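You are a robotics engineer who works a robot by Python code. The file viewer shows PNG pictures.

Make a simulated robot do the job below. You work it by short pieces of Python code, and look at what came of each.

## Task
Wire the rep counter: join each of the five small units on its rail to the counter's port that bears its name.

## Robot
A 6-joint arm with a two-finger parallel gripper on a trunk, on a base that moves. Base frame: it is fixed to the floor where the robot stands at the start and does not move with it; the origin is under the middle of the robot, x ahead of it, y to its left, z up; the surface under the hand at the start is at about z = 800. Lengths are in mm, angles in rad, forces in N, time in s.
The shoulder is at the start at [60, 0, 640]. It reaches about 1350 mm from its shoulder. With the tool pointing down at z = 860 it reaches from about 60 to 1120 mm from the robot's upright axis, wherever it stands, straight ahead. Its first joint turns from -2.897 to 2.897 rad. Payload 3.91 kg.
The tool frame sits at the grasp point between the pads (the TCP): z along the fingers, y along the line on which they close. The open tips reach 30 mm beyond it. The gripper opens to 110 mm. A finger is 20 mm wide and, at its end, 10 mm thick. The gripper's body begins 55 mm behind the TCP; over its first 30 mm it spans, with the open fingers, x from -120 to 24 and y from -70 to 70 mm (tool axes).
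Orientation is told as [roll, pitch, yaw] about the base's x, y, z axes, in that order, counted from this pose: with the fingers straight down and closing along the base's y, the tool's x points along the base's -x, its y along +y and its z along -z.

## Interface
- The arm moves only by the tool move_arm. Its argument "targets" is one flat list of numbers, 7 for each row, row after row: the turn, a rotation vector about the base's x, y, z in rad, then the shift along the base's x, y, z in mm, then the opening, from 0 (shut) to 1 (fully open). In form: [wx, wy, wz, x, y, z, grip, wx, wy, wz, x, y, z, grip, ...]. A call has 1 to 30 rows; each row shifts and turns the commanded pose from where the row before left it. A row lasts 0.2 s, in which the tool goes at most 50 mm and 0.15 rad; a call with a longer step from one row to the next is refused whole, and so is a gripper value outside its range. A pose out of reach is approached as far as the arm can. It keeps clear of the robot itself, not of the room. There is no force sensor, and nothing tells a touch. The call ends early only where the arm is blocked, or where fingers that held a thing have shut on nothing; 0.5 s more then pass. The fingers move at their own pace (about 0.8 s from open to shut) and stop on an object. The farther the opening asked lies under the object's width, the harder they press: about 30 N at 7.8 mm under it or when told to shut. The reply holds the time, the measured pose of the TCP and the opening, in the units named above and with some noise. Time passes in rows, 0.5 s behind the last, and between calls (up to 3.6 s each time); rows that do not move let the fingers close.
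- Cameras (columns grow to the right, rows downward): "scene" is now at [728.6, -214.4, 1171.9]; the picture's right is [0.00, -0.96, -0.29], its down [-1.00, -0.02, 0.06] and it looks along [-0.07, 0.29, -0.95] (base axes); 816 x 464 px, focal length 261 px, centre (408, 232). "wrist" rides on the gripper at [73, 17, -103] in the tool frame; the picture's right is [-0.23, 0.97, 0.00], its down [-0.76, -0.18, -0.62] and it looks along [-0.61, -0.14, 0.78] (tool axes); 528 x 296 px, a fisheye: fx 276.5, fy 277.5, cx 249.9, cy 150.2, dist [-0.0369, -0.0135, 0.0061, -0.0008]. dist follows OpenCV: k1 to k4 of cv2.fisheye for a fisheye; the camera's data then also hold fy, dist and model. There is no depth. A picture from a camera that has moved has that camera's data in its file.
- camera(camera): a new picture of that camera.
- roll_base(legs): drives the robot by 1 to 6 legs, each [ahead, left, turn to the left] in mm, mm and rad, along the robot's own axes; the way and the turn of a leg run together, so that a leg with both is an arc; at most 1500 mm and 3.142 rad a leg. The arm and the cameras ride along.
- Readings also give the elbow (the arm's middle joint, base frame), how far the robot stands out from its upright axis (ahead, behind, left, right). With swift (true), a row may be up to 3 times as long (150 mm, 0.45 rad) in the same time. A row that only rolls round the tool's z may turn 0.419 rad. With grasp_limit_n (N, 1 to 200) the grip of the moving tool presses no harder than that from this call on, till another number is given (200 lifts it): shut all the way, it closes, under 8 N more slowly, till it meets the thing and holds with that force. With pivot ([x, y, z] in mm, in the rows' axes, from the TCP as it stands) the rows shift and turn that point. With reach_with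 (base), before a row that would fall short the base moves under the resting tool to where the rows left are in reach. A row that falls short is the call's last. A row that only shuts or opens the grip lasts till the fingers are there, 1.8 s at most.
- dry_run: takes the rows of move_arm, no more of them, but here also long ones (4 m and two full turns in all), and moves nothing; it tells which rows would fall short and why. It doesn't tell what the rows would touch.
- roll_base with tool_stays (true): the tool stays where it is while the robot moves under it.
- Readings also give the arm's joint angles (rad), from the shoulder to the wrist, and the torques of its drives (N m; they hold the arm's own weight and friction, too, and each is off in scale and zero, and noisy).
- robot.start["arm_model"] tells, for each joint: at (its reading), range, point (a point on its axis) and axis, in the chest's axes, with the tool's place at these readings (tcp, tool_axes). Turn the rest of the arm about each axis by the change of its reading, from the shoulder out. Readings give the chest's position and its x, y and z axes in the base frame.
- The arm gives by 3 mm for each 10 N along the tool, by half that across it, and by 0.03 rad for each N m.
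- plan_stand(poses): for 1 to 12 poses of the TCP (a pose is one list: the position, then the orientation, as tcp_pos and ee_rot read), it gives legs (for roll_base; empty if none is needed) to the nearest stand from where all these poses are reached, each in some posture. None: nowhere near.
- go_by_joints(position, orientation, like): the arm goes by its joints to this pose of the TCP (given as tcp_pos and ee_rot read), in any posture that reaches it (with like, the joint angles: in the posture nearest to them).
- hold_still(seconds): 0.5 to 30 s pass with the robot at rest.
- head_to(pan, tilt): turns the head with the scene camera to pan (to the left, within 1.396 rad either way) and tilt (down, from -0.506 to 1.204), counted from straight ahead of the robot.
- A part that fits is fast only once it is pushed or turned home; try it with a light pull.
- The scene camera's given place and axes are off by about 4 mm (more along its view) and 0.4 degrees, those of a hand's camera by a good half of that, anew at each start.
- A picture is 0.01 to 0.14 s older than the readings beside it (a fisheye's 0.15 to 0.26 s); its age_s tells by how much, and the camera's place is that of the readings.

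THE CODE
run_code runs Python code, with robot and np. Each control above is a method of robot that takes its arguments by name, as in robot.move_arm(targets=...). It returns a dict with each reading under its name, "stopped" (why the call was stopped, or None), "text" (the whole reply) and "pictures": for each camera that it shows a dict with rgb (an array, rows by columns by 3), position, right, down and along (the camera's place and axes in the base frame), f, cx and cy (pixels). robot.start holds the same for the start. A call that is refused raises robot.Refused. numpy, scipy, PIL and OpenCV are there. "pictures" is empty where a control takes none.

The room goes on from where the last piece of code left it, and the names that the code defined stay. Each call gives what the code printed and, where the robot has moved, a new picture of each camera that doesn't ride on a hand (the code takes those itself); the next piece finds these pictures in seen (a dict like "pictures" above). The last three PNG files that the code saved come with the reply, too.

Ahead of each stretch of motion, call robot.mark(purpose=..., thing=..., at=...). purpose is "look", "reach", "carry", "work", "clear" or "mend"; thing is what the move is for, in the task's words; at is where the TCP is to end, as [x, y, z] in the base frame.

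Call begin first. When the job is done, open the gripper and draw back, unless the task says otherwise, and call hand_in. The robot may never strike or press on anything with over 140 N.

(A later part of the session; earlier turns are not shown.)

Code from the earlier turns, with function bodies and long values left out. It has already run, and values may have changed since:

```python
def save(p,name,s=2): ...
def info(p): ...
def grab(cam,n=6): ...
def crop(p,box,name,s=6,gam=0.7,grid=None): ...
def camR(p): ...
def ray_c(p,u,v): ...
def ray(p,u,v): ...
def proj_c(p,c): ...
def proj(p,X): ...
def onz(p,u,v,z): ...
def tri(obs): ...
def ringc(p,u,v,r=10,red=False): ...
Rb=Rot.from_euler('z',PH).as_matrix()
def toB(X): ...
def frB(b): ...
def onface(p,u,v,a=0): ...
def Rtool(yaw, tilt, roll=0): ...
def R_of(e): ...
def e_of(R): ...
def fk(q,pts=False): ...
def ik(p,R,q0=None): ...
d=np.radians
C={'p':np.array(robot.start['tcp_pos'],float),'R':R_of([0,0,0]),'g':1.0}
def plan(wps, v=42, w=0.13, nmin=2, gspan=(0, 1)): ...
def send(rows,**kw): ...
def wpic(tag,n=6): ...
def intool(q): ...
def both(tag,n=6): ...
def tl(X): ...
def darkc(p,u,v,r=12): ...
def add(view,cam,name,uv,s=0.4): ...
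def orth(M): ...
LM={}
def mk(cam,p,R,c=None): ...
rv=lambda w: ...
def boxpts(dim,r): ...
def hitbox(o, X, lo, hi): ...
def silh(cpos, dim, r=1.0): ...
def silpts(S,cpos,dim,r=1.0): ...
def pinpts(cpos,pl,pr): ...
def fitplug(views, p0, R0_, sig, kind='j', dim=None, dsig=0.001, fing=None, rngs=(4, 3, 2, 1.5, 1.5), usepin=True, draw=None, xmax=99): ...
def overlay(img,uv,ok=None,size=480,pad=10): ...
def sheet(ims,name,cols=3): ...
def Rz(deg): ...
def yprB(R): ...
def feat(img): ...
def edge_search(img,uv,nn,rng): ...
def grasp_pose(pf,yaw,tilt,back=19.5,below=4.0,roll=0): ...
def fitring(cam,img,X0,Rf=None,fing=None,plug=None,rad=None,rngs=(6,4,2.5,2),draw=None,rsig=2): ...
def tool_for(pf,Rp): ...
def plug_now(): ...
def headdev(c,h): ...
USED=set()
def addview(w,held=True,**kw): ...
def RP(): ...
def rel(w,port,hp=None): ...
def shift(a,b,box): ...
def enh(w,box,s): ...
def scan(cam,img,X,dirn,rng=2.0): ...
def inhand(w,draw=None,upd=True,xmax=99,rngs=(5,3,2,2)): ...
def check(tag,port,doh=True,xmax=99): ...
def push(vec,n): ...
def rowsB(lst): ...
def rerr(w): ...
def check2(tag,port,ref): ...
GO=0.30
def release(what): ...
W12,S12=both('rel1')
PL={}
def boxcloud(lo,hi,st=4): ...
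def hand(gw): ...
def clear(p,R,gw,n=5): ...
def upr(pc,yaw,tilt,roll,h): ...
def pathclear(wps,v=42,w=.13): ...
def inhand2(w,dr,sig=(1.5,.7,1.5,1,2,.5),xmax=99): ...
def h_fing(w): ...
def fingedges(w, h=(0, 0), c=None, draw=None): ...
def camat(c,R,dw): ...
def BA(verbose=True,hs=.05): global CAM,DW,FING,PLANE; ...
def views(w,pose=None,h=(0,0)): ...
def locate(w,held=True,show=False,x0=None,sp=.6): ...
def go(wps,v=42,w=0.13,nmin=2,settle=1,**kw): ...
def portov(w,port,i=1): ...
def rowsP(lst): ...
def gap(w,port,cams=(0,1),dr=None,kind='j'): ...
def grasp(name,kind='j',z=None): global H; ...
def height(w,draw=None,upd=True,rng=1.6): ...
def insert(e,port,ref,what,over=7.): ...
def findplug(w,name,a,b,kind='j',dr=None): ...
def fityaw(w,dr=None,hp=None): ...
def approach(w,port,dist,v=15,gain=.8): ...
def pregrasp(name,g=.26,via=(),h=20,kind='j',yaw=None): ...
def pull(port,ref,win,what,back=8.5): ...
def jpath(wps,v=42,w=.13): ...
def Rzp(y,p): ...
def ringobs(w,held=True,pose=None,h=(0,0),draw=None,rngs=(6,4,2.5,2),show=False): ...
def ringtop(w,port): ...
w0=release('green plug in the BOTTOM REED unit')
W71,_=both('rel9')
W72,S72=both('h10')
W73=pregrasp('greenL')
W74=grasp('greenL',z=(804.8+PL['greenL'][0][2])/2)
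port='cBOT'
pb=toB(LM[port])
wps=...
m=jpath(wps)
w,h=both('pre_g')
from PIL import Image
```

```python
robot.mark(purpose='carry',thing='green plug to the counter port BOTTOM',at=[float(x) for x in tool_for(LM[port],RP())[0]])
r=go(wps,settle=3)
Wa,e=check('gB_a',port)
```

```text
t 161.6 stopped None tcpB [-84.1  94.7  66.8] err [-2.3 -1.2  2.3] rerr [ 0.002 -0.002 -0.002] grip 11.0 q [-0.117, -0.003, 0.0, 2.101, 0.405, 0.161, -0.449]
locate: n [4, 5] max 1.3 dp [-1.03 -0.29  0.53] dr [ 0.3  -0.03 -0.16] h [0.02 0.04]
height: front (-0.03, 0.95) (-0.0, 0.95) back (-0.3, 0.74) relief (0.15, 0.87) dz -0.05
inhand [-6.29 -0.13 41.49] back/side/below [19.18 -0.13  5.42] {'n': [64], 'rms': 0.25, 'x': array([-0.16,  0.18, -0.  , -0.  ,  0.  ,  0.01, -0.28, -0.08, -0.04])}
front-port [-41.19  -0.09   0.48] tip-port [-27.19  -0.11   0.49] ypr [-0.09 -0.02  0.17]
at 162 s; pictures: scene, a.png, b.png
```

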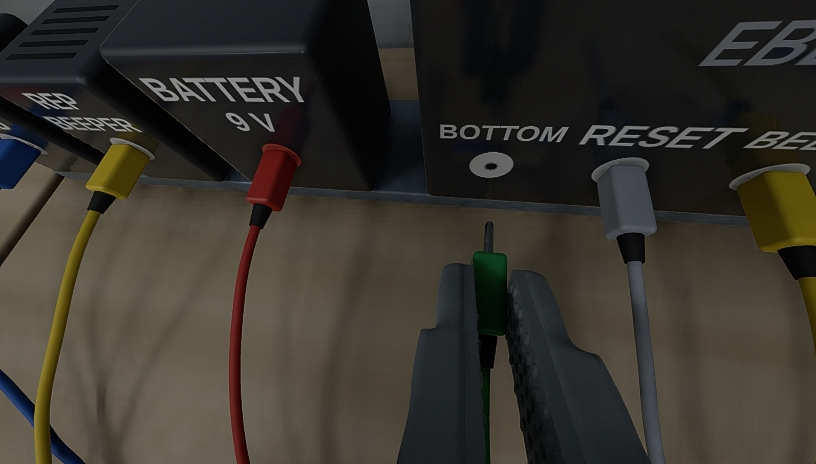

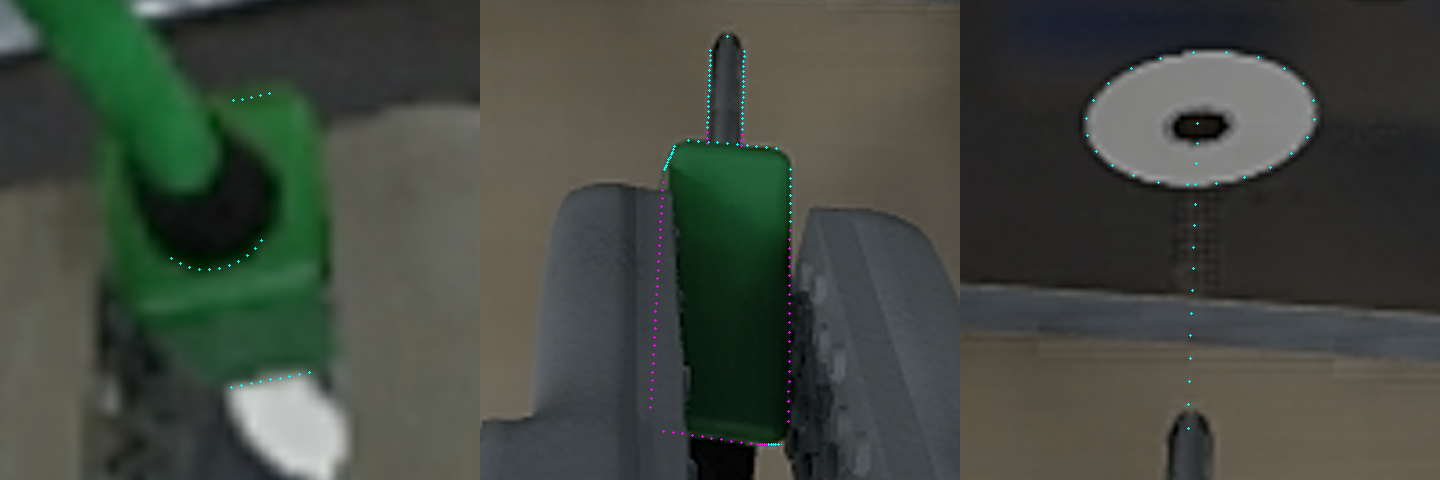

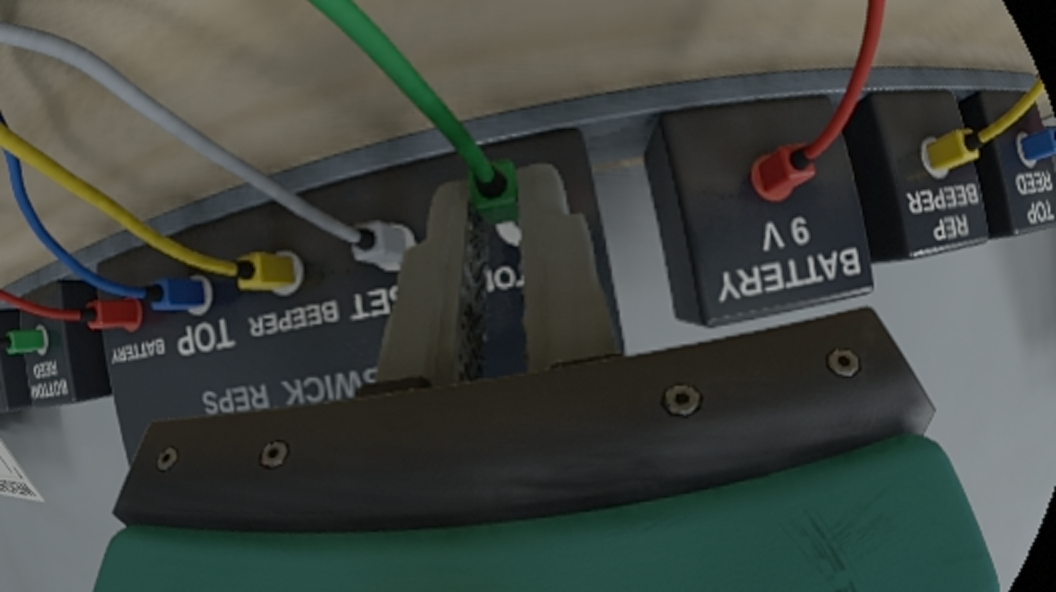

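```python
approach(Wa,port,17,gain=.5)
Wb,e=check('gB_b',port); print(ringtop(Wb,port))
```

```text
t 162.9 stopped None tcpB [-60.4  95.4  64.9] err [-2.4 -0.6  0.6] rerr [ 0.002 -0.002 -0.002] grip 11.0 q [-0.12, 0.037, 0.0, 2.061, 0.384, 0.162, -0.426]
locate: n [2, 3] max 1.0 dp [-0.72 -0.44 -0.62] dr [ 0.25  0.05 -0.21] h [-0.01 -0.01]
height: front (0.1, 0.94) (0.1, 0.94) back (-0.4, 0.78) relief (0.2, 0.86) dz 0.0
inhand [-6.26 -0.05 41.45] back/side/below [19.13 -0.05  5.42] {'n': [61], 'rms': 0.36, 'x': array([-0.05,  0.08, -0.  , -0.  ,  0.  ,  0.02, -0.28, -0.06, -0.04])}
front-port [-17.26  -0.24  -0.9 ] tip-port [-3.26 -0.27 -0.91] ypr [-0.12  0.03  0.14]
(-0.1, 0.94)
at 163 s; pictures: scene, a.png, b.png
```

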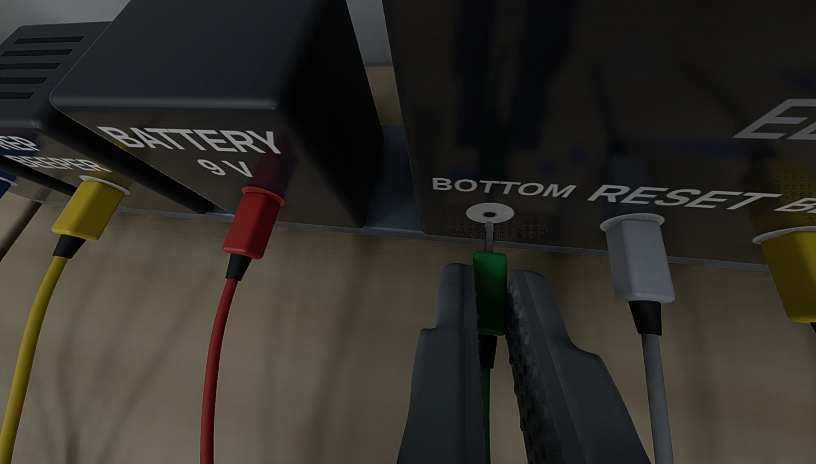

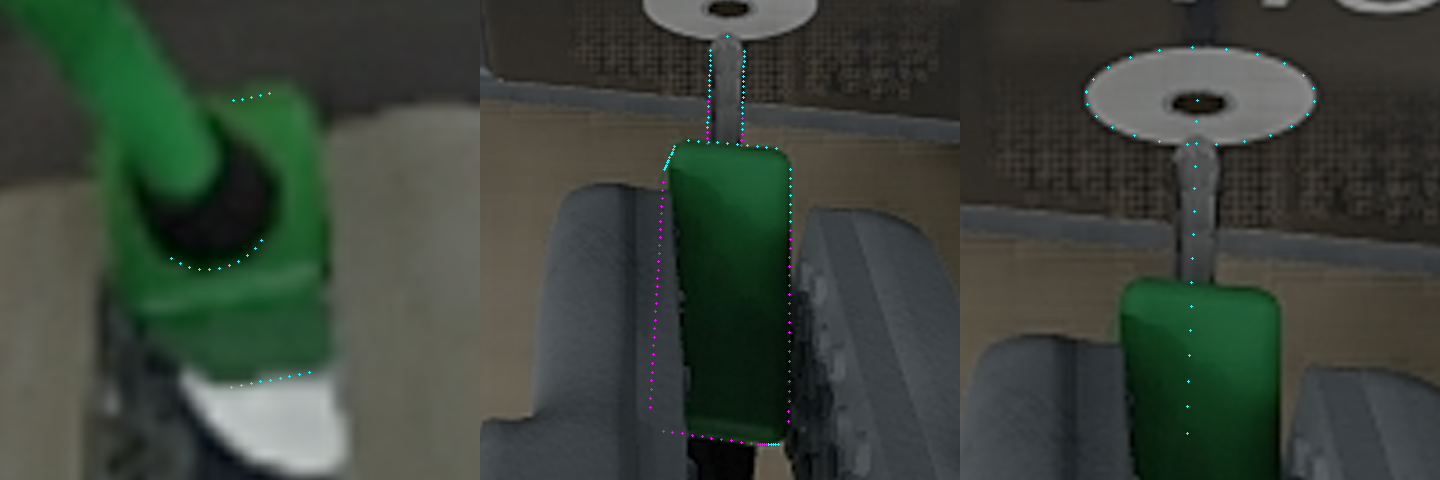

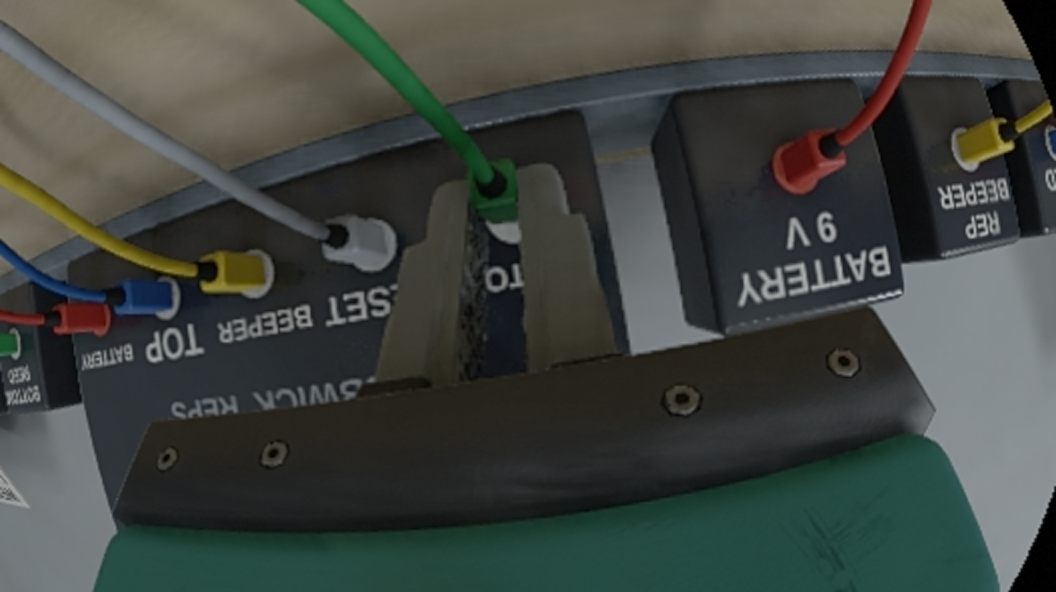

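```python
robot.mark(purpose='work',thing='green plug into the counter port BOTTOM',at=[float(x) for x in C['p']-RP()@e])
send(rowsB([(1.5,0.18,0.82),(2.5,0,0),(2.5,0,0),(2,0,0),(0,0,0)]))
W1,e1=check2('in_a',port,Wb)
assert e1[0]>-12
USED.add(port)
tot=-e1[0]+6.2; pr=np.array([3.5,4.5,4,2.5,1.5]); pr*=tot/pr.sum(); print(tot)
send(rowsB([(a,0,0) for a in pr]+[(0,0,0)]*2))
Wc,e2=check2('in_'+port,port,Wb)
```

```text
t 164.1 stopped None tcpB [-52.8  95.5  66.4] err [-3.3 -0.7  1.3] rerr [ 0.002 -0.002 -0.003] grip 11.0 q [-0.122, 0.047, 0.0, 2.046, 0.365, 0.162, -0.405]
locate: n [1, 3] max 1.6 dp [-2.02 -0.3  -0.58] dr [ 0.35  0.06 -0.63] h [ 0.08 -0.03]
front-port [-10.07  -0.04  -0.04] tip-port [ 3.93 -0.13 -0.05] ypr [-0.36  0.03  0.2 ]
head shift: finger (np.float64(0.0), np.float64(0.0), 0.92) plug back (np.float64(0.0), np.float64(0.0), 0.99) torques [-4.88, -26.63, 2.19, -21.41, -0.09, -1.13, -0.04]
16.26683583954571
t 165.5 stopped None tcpB [-42.1  96.2  66.7] err [-8.8 -0.1  1.6] rerr [-0.     0.011 -0.001] grip 11.0 q [-0.122, 0.068, 0.0, 2.018, 0.318, 0.188, -0.36]
locate: n [0, 3] max 0.2 dp [-8.29 -0.72 -0.46] dr [ 0.29  0.06 -0.19] h [0. 0.]
front-port [-0.07 -0.28  0.07] tip-port [13.93 -0.31  0.06] ypr [-0.11  0.03  0.17]
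head shift: finger (np.float64(0.0), np.float64(0.0), 0.87) plug back (np.float64(0.0), np.float64(0.0), 0.98) torques [-6.08, -23.37, 1.36, -30.15, 0.33, -4.21, -0.22]
at 166 s; pictures: scene, in.png
```

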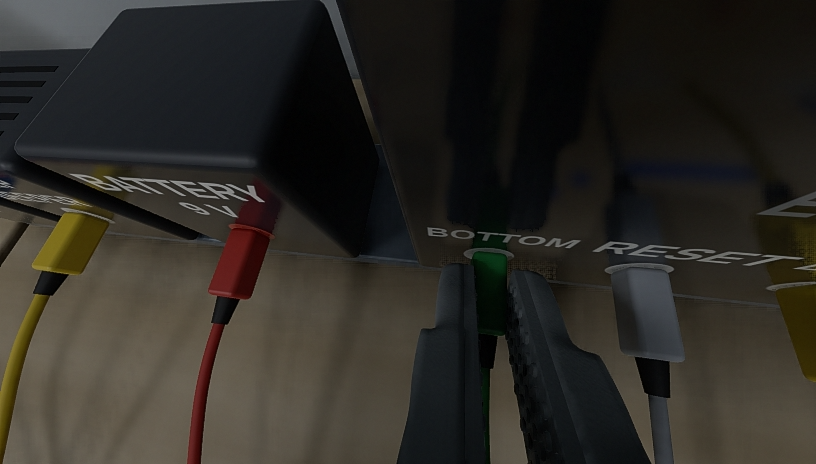

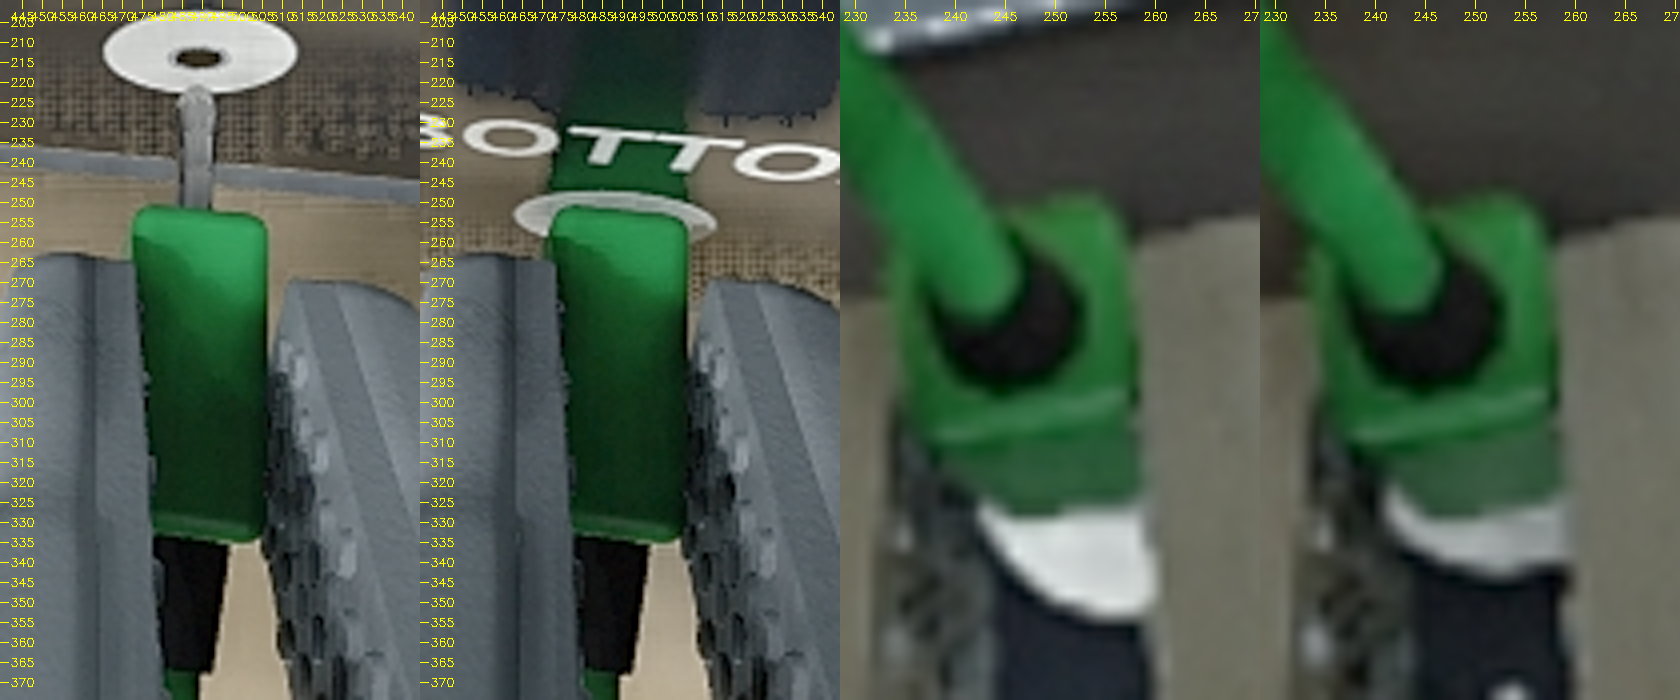

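```python
Wd,e3=pull(port,Wb,Wc,'green plug in BOTTOM',8.0); print(e2,e3)
w0=(C['p']+Rb@np.array([-25,0,32.]),C['R'],GO)
for tgt,tl in [((-200,40,260),38),((-230,25,260),38),((-250,25,250),40)]:
    wps=[(w0[0],Rtool(0,d(46)),GO),(frB(tgt),Rtool(0,d(tl)),1.0)]
    print(tgt,tl,pathclear(wps),jpath(wps))
```

```text
t 166.6 stopped None tcpB [-43.3  95.6  66.5] err [-2.1 -0.7  1.4] rerr [-0.001 -0.001 -0.003] grip 11.0 q [-0.124, 0.063, 0.0, 2.028, 0.34, 0.168, -0.382]
locate: n [1, 3] max 0.3 dp [-0.55 -0.31 -0.54] dr [ 0.21  0.04 -0.51] h [-0.01 -0.01]
front-port [-0.32 -0.05 -0.01] tip-port [13.68 -0.12 -0.01] ypr [-0.29  0.02  0.12]
head shift: finger (np.float64(0.0), np.float64(0.0), 0.87) plug back (np.float64(0.0), np.float64(0.2), 0.98) torques [-6.62, -27.64, 2.05, -19.18, 0.11, -0.63, -0.19]
[-0.074 -0.284  0.068] [-0.324 -0.048 -0.007]
8 rows; clearance [6.6, 17.2, 38.3, 65.9, 89.2, 112.9, 140.3, 170.6, 183.2] (6.6, 'tips', 'counter')
J4 [0.35 0.23 0.14 0.13 0.13 0.14 0.15 0.17 0.17] 
J5 [0.17 0.24 0.37 0.45 0.53 0.62 0.71 0.79 0.83]
(-200, 40, 260) 38 6.6 0.12438135698797753
8 rows; clearance [6.6, 17.8, 42.8, 73.1, 100.4, 129.0, 161.6, 196.7, 211.1] (6.6, 'tips', 'counter')
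J4 [0.35 0.22 0.14 0.13 0.14 0.15 0.17 0.2  0.21] 
J5 [0.17 0.25 0.37 0.46 0.54 0.63 0.72 0.81 0.84]
(-230, 25, 260) 38 6.6 0.13247644682820492
8 rows; clearance [6.6, 17.9, 44.6, 76.5, 106.3, 137.7, 173.1, 211.1, 221.9] (6.6, 'tips', 'counter')
J4 [0.35 0.22 0.14 0.14 0.15 0.17 0.19 0.23 0.24] 
J5 [0.17 0.25 0.37 0.45 0.53 0.6  0.68 0.77 0.8 ]
(-250, 25, 250) 40 6.6 0.13528635401061645
at 167 s; pictures: scene, pu.png
```

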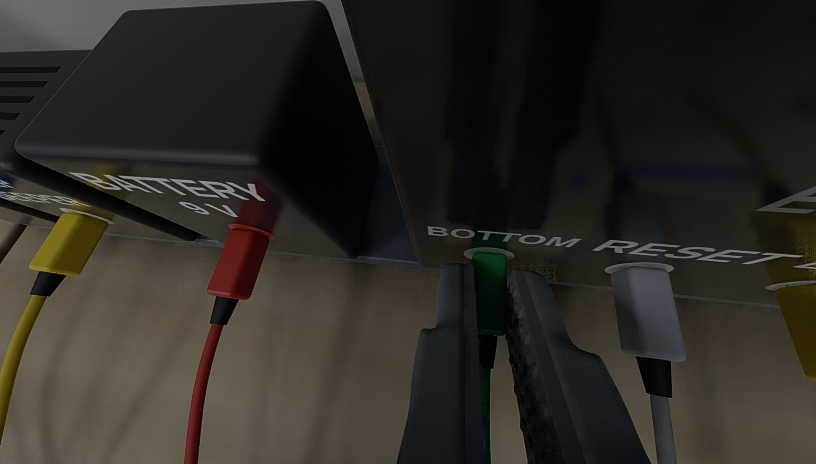

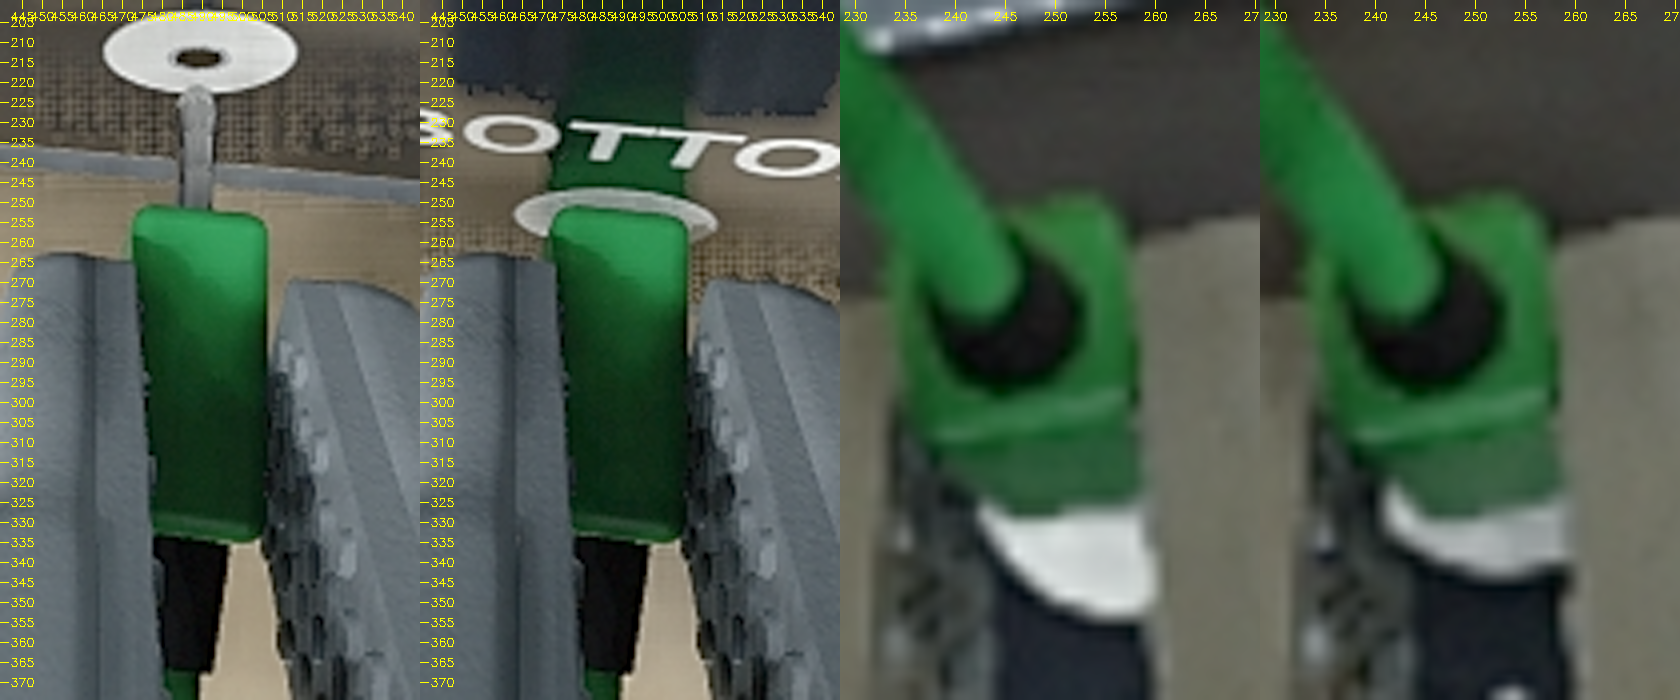

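```python
names=['uTOP','uBEEP','uBAT','cBOT','cRES','cBEEP','cTOP','cBAT','uBOT','uRES']
pts=np.array([LM[n] for n in names])
for tgt,tl in [((-200,40,260),38),((-200,40,240),46),((-200,40,240),51),((-170,40,240),51),((-200,0,240),51),((-180,-20,230),48)]:
    V=views(Wd,(frB(tgt),Rtool(0,d(tl))),Wd['h'])
    print(tgt,tl)
    for cam,img in V: print('   ',img.shape,np.round(proj(cam,pts)).astype(int).tolist())
    wps=[(w0[0],Rtool(0,d(48)),GO),(frB(tgt),Rtool(0,d(tl)),1.0)]
    print(pathclear(wps),jpath(wps))
```

```text
(-200, 40, 260) 38
    (464, 816, 3) [[227, 120], [281, 121], [345, 123], [424, 124], [467, 125], [512, 126], [558, 127], [608, 128], [716, 131], [850, 134]]
    (296, 528, 3) [[444, 10], [407, 10], [357, 12], [292, 20], [257, 27], [223, 34], [191, 43], [161, 52], [110, 71], [67, 90]]
8 rows; clearance [6.6, 18.4, 41.0, 65.5, 88.9, 112.7, 140.2, 170.6, 183.2] (6.6, 'tips', 'counter')
J4 [0.35 0.25 0.17 0.14 0.14 0.14 0.15 0.17 0.17] 
J5 [0.17 0.22 0.32 0.42 0.51 0.6  0.7  0.79 0.83]
6.6 0.10143564503235708
(-200, 40, 240) 46
    (464, 816, 3) [[226, 142], [279, 144], [344, 146], [422, 149], [464, 151], [509, 152], [556, 154], [605, 156], [712, 160], [845, 165]]
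    (296, 528, 3) [[448, -2], [410, -4], [358, -3], [290, 5], [253, 11], [217, 20], [184, 29], [152, 39], [100, 60], [57, 81]]
7 rows; clearance [6.6, 19.3, 45.9, 72.5, 99.5, 128.2, 161.4, 175.4] (6.6, 'tips', 'counter')
J4 [0.35 0.25 0.17 0.17 0.19 0.21 0.25 0.26] 
J5 [0.17 0.23 0.32 0.39 0.46 0.53 0.6  0.63]
6.6 0.10711658560660559
(-200, 40, 240) 51
    (464, 816, 3) [[230, 160], [283, 162], [345, 166], [421, 169], [462, 171], [505, 173], [550, 176], [598, 178], [700, 183], [827, 189]]
    (296, 528, 3) [[448, -16], [410, -19], [356, -19], [286, -12], [249, -5], [213, 4], [178, 14], [147, 25], [94, 48], [52, 70]]
7 rows; clearance [6.6, 19.3, 45.8, 72.1, 98.9, 127.7, 161.1, 175.2] (6.6, 'tips', 'counter')
J4 [0.35 0.25 0.18 0.19 0.22 0.26 0.32 0.34] 
J5 [0.17 0.23 0.31 0.35 0.4  0.45 0.51 0.53]
6.6 0.10711658560660559
(-170, 40, 240) 51
    (464, 816, 3) [[222, 178], [276, 181], [340, 185], [418, 190], [461, 193], [505, 196], [552, 198], [601, 202], [707, 208], [840, 216]]
    (296, 528, 3) [[456, -24], [416, -29], [361, -31], [286, -24], [246, -17], [207, -7], [170, 5], [137, 17], [83, 42], [40, 67]]
7 rows; clearance [6.6, 18.8, 42.2, 64.4, 86.1, 108.4, 135.6, 147.3] (6.6, 'tips', 'counter')
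J4 [0.35 0.25 0.18 0.19 0.22 0.26 0.31 0.33] 
J5 [0.17 0.22 0.3  0.35 0.39 0.44 0.5  0.52]
6.6 0.10044391149539489
(-200, 0, 240) 51
    (464, 816, 3) [[206, 159], [256, 161], [317, 164], [390, 168], [430, 170], [471, 172], [514, 174], [559, 176], [658, 181], [779, 187]]
    (296, 528, 3) [[464, -13], [430, -18], [381, -19], [315, -16], [279, -10], [242, -3], [206, 6], [172, 16], [114, 39], [65, 62]]
8 rows; clearance [6.6, 18.4, 41.8, 64.8, 87.7, 110.6, 136.2, 163.9, 175.2] (6.6, 'tips', 'counter')
J4 [0.35 0.25 0.18 0.2  0.23 0.29 0.35 0.43 0.46] 
J5 [0.17 0.22 0.3  0.34 0.38 0.43 0.48 0.54 0.56]
6.6 0.10129659289290638
(-180, -20, 230) 48
    (464, 816, 3) [[178, 155], [230, 158], [293, 161], [370, 164], [411, 166], [454, 169], [500, 171], [548, 173], [652, 178], [782, 184]]
    (296, 528, 3) [[479, -5], [447, -9], [400, -12], [335, -10], [297, -5], [258, 1], [220, 10], [184, 20], [120, 43], [69, 68]]
7 rows; clearance [6.6, 19.9, 45.7, 70.0, 93.6, 117.0, 142.8, 153.2] (6.6, 'tips', 'counter')
J4 [0.35 0.24 0.18 0.2  0.26 0.33 0.41 0.44] 
J5 [0.17 0.23 0.32 0.37 0.44 0.5  0.58 0.61]
6.6 0.11660748630764617
at 167 s; pictures: none, as the robot has not moved
```

```python
end=frB((-190,-10,225))
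robot.mark(purpose='clear',thing='green plug in the counter port BOTTOM',at=[float(x) for x in end])
send([[0,0,0,0,0,0,GO]])
wps=[(w0[0],Rtool(0,d(48)),GO),(end,Rtool(0,d(40)),1.0)]
assert pathclear(wps)>0
go(wps,settle=1)
w,h=both('final')
def br(p,g=0.6): return (255*(np.clip(p['rgb'],0,255)/255.)**g).astype('uint8')
hi=br(h); wi=br(w)
Image.fromarray(hi[60:230,140:480]).resize((1700,850),Image.LANCZOS).save('a.png')
Image.fromarray(hi[60:230,476:816]).resize((1700,850),Image.LANCZOS).save('b.png')
Image.fromarray(wi[::-1,::-1]).resize((1584,888),Image.LANCZOS).save('c.png')
```

```text
t 167.3 stopped None tcpB [-41.9  96.   65.5] err [-0.6 -0.2  0.4] rerr [-0.001 -0.001 -0.003] grip 32.9 q [-0.126, 0.063, 0.0, 2.028, 0.332, 0.168, -0.372]
7 rows; clearance [6.5, 19.6, 45.9, 71.9, 97.5, 123.2, 151.0, 162.4] (6.5, 'tips', 'counter')
t 169.2 stopped None tcpB [-189.9  -10.8  224.6] err [ 0.1 -0.8 -0.4] rerr [0.002 0.002 0.009] grip 110.1 q [0.115, -0.185, 0.0, 1.925, 0.297, 0.749, -0.464]
at 169 s; pictures: scene, a.png, b.png, c.png
```

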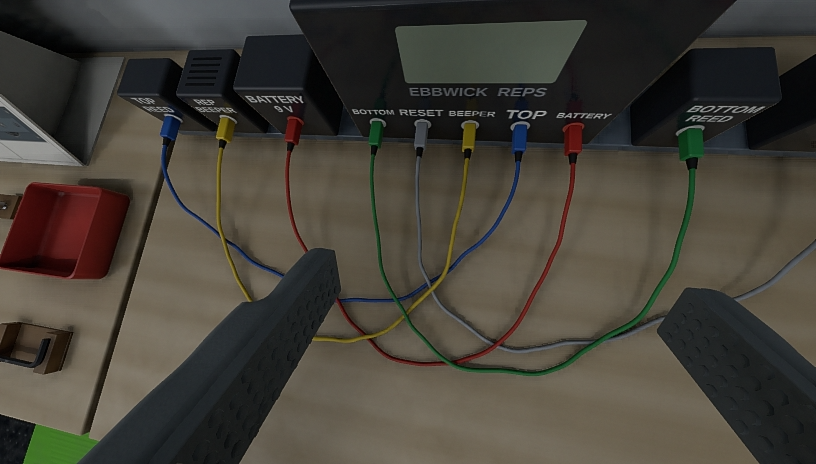

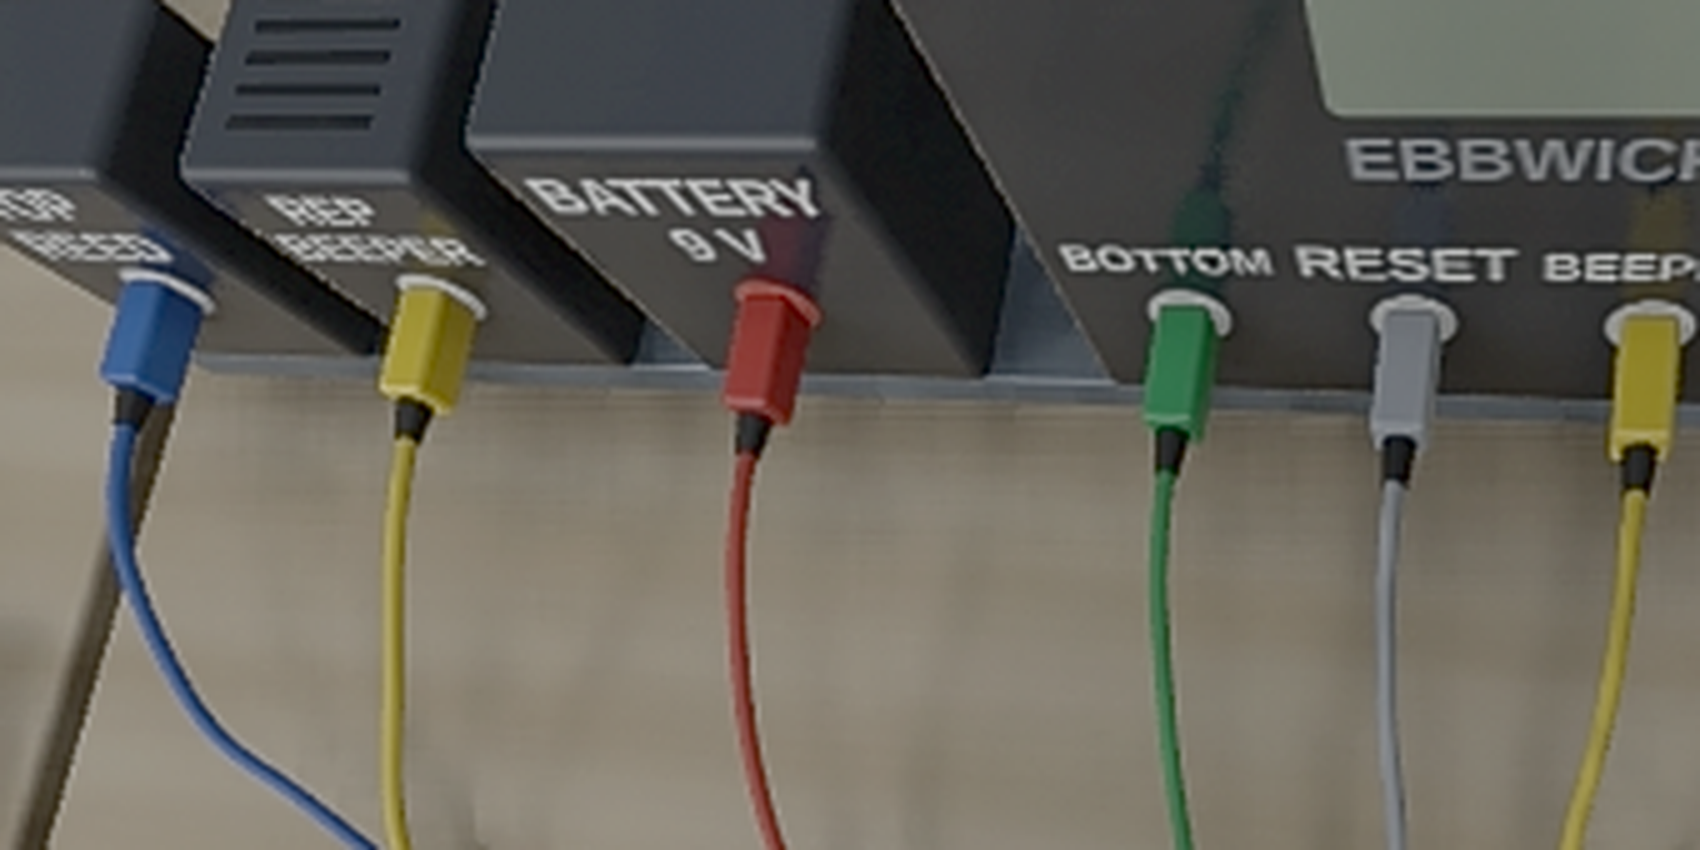

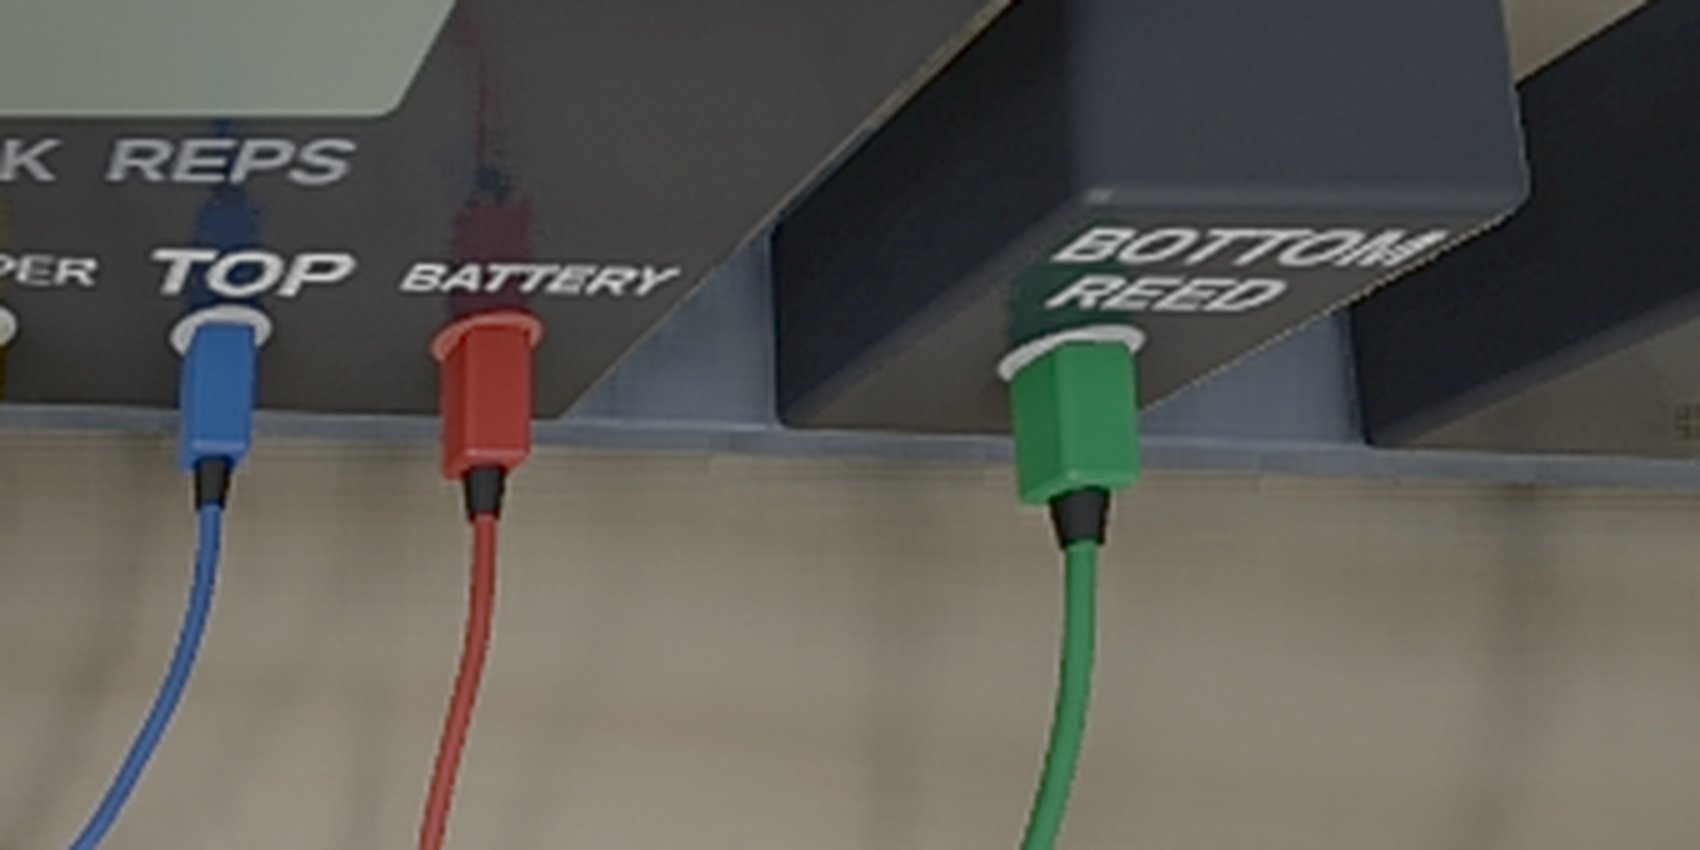

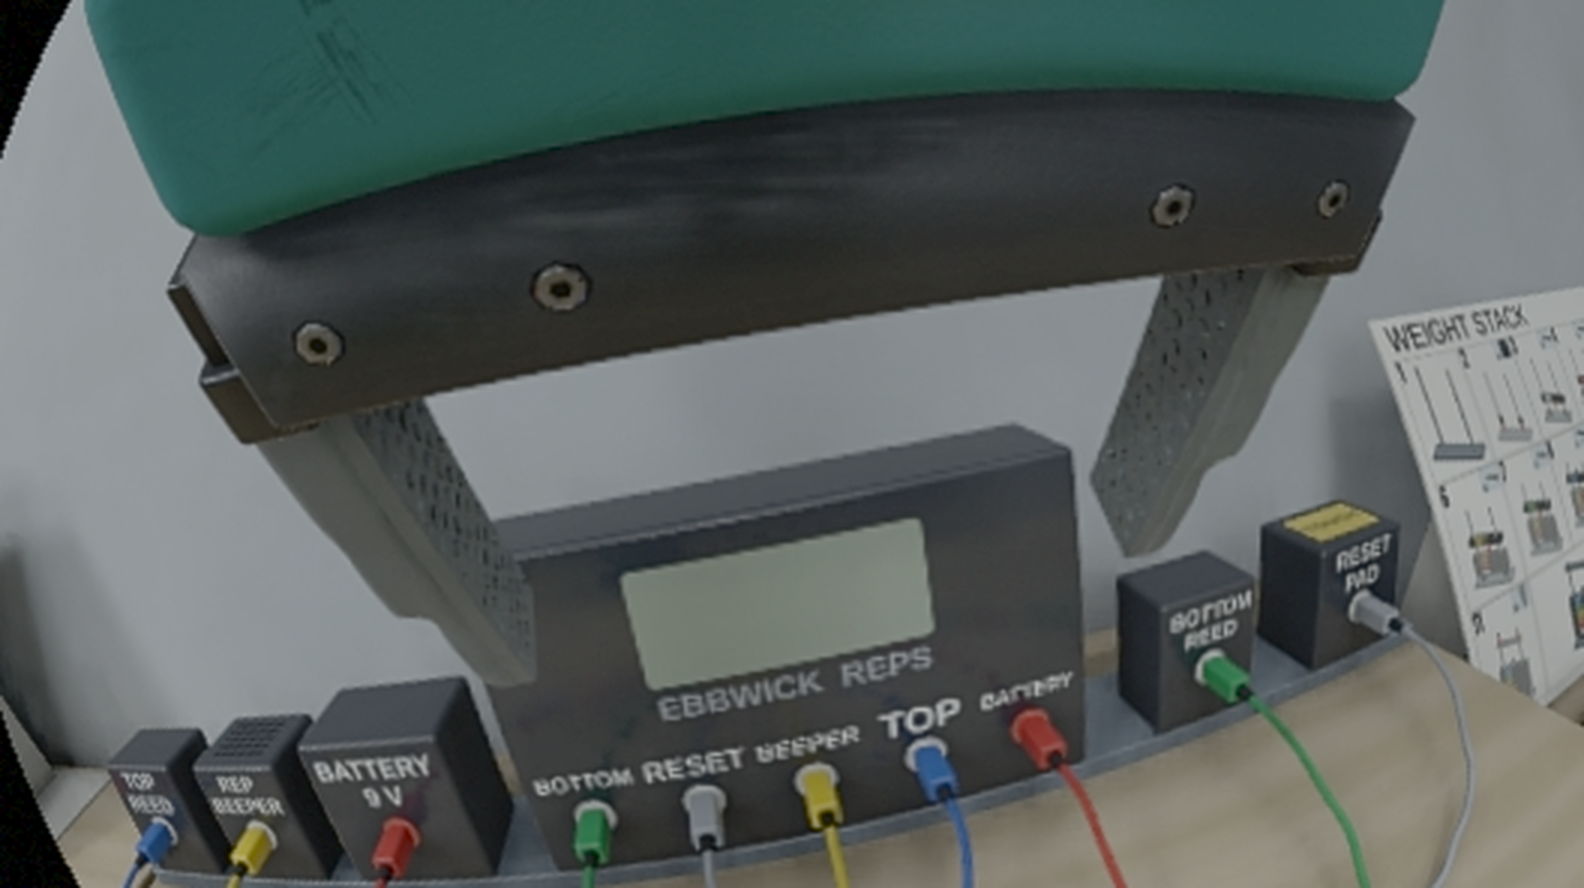

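```python
import cv2
P=(C['p'],C['R'])
V=views(w,P,Wd['h'])
tiles=[]
for n in names:
    k=1 if n=='uRES' else 0
    cam,img=V[k]
    c=proj(cam,np.array([LM[n]+RP()@[-14,0,0]]))[0]; s=26 if k==0 else 18
    x,y=int(c[0]),int(c[1]); t=np.clip(img[max(y-s,0):y+s,max(x-s,0):x+s],0,255)
    t=(255*(t/255.)**.6).astype('uint8')
    if k: t=t[::-1,::-1]
    t=cv2.resize(np.ascontiguousarray(t),(340,340),interpolation=cv2.INTER_CUBIC)
    cv2.putText(t,n,(5,330),0,.7,(255,255,0),2); tiles.append(t)
Image.fromarray(np.vstack([np.hstack(tiles[:5]),np.hstack(tiles[5:])])).save('a.png')
```

```text
at 169 s; pictures: a.png
```

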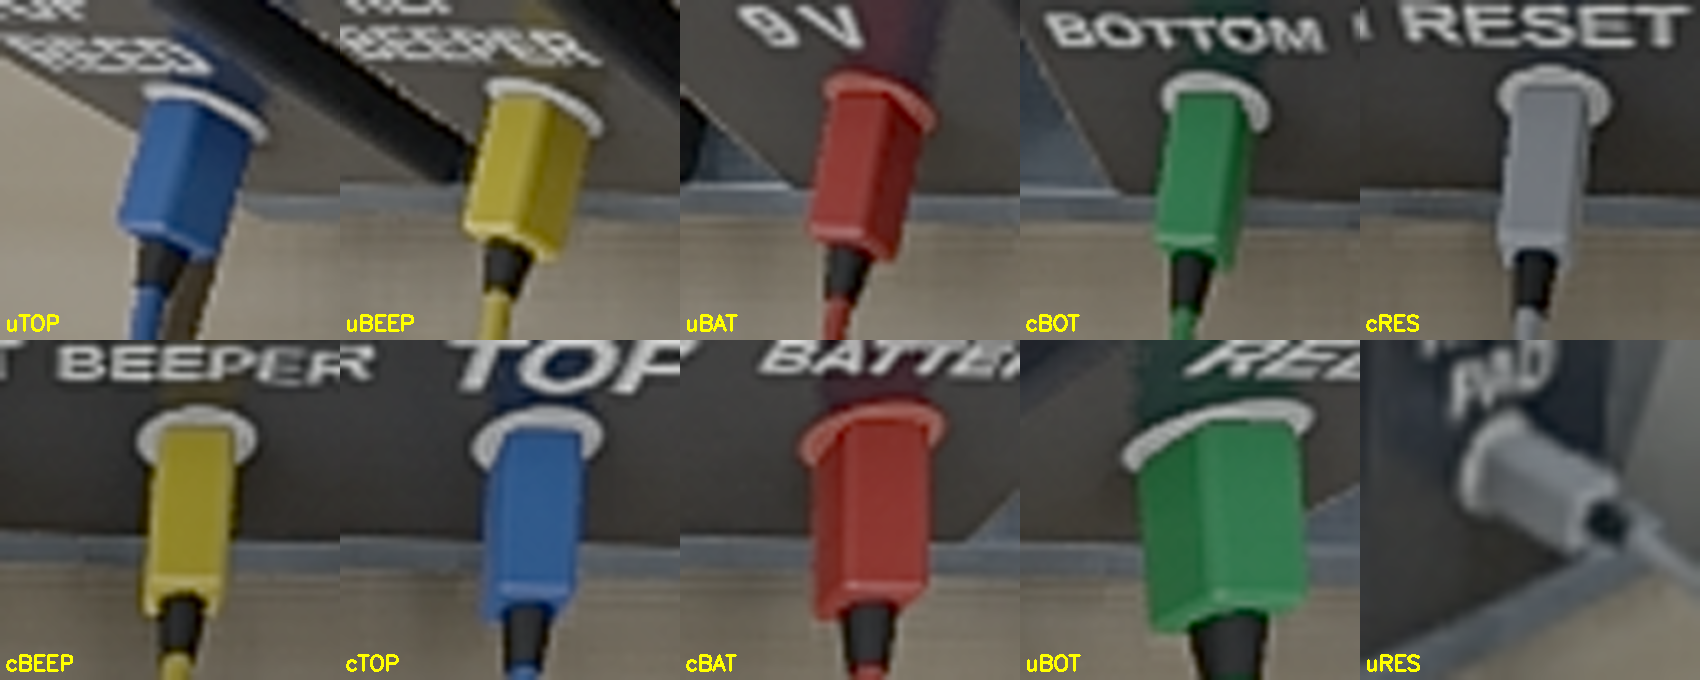

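Request:
hand_in()

```text
Handed in.
```

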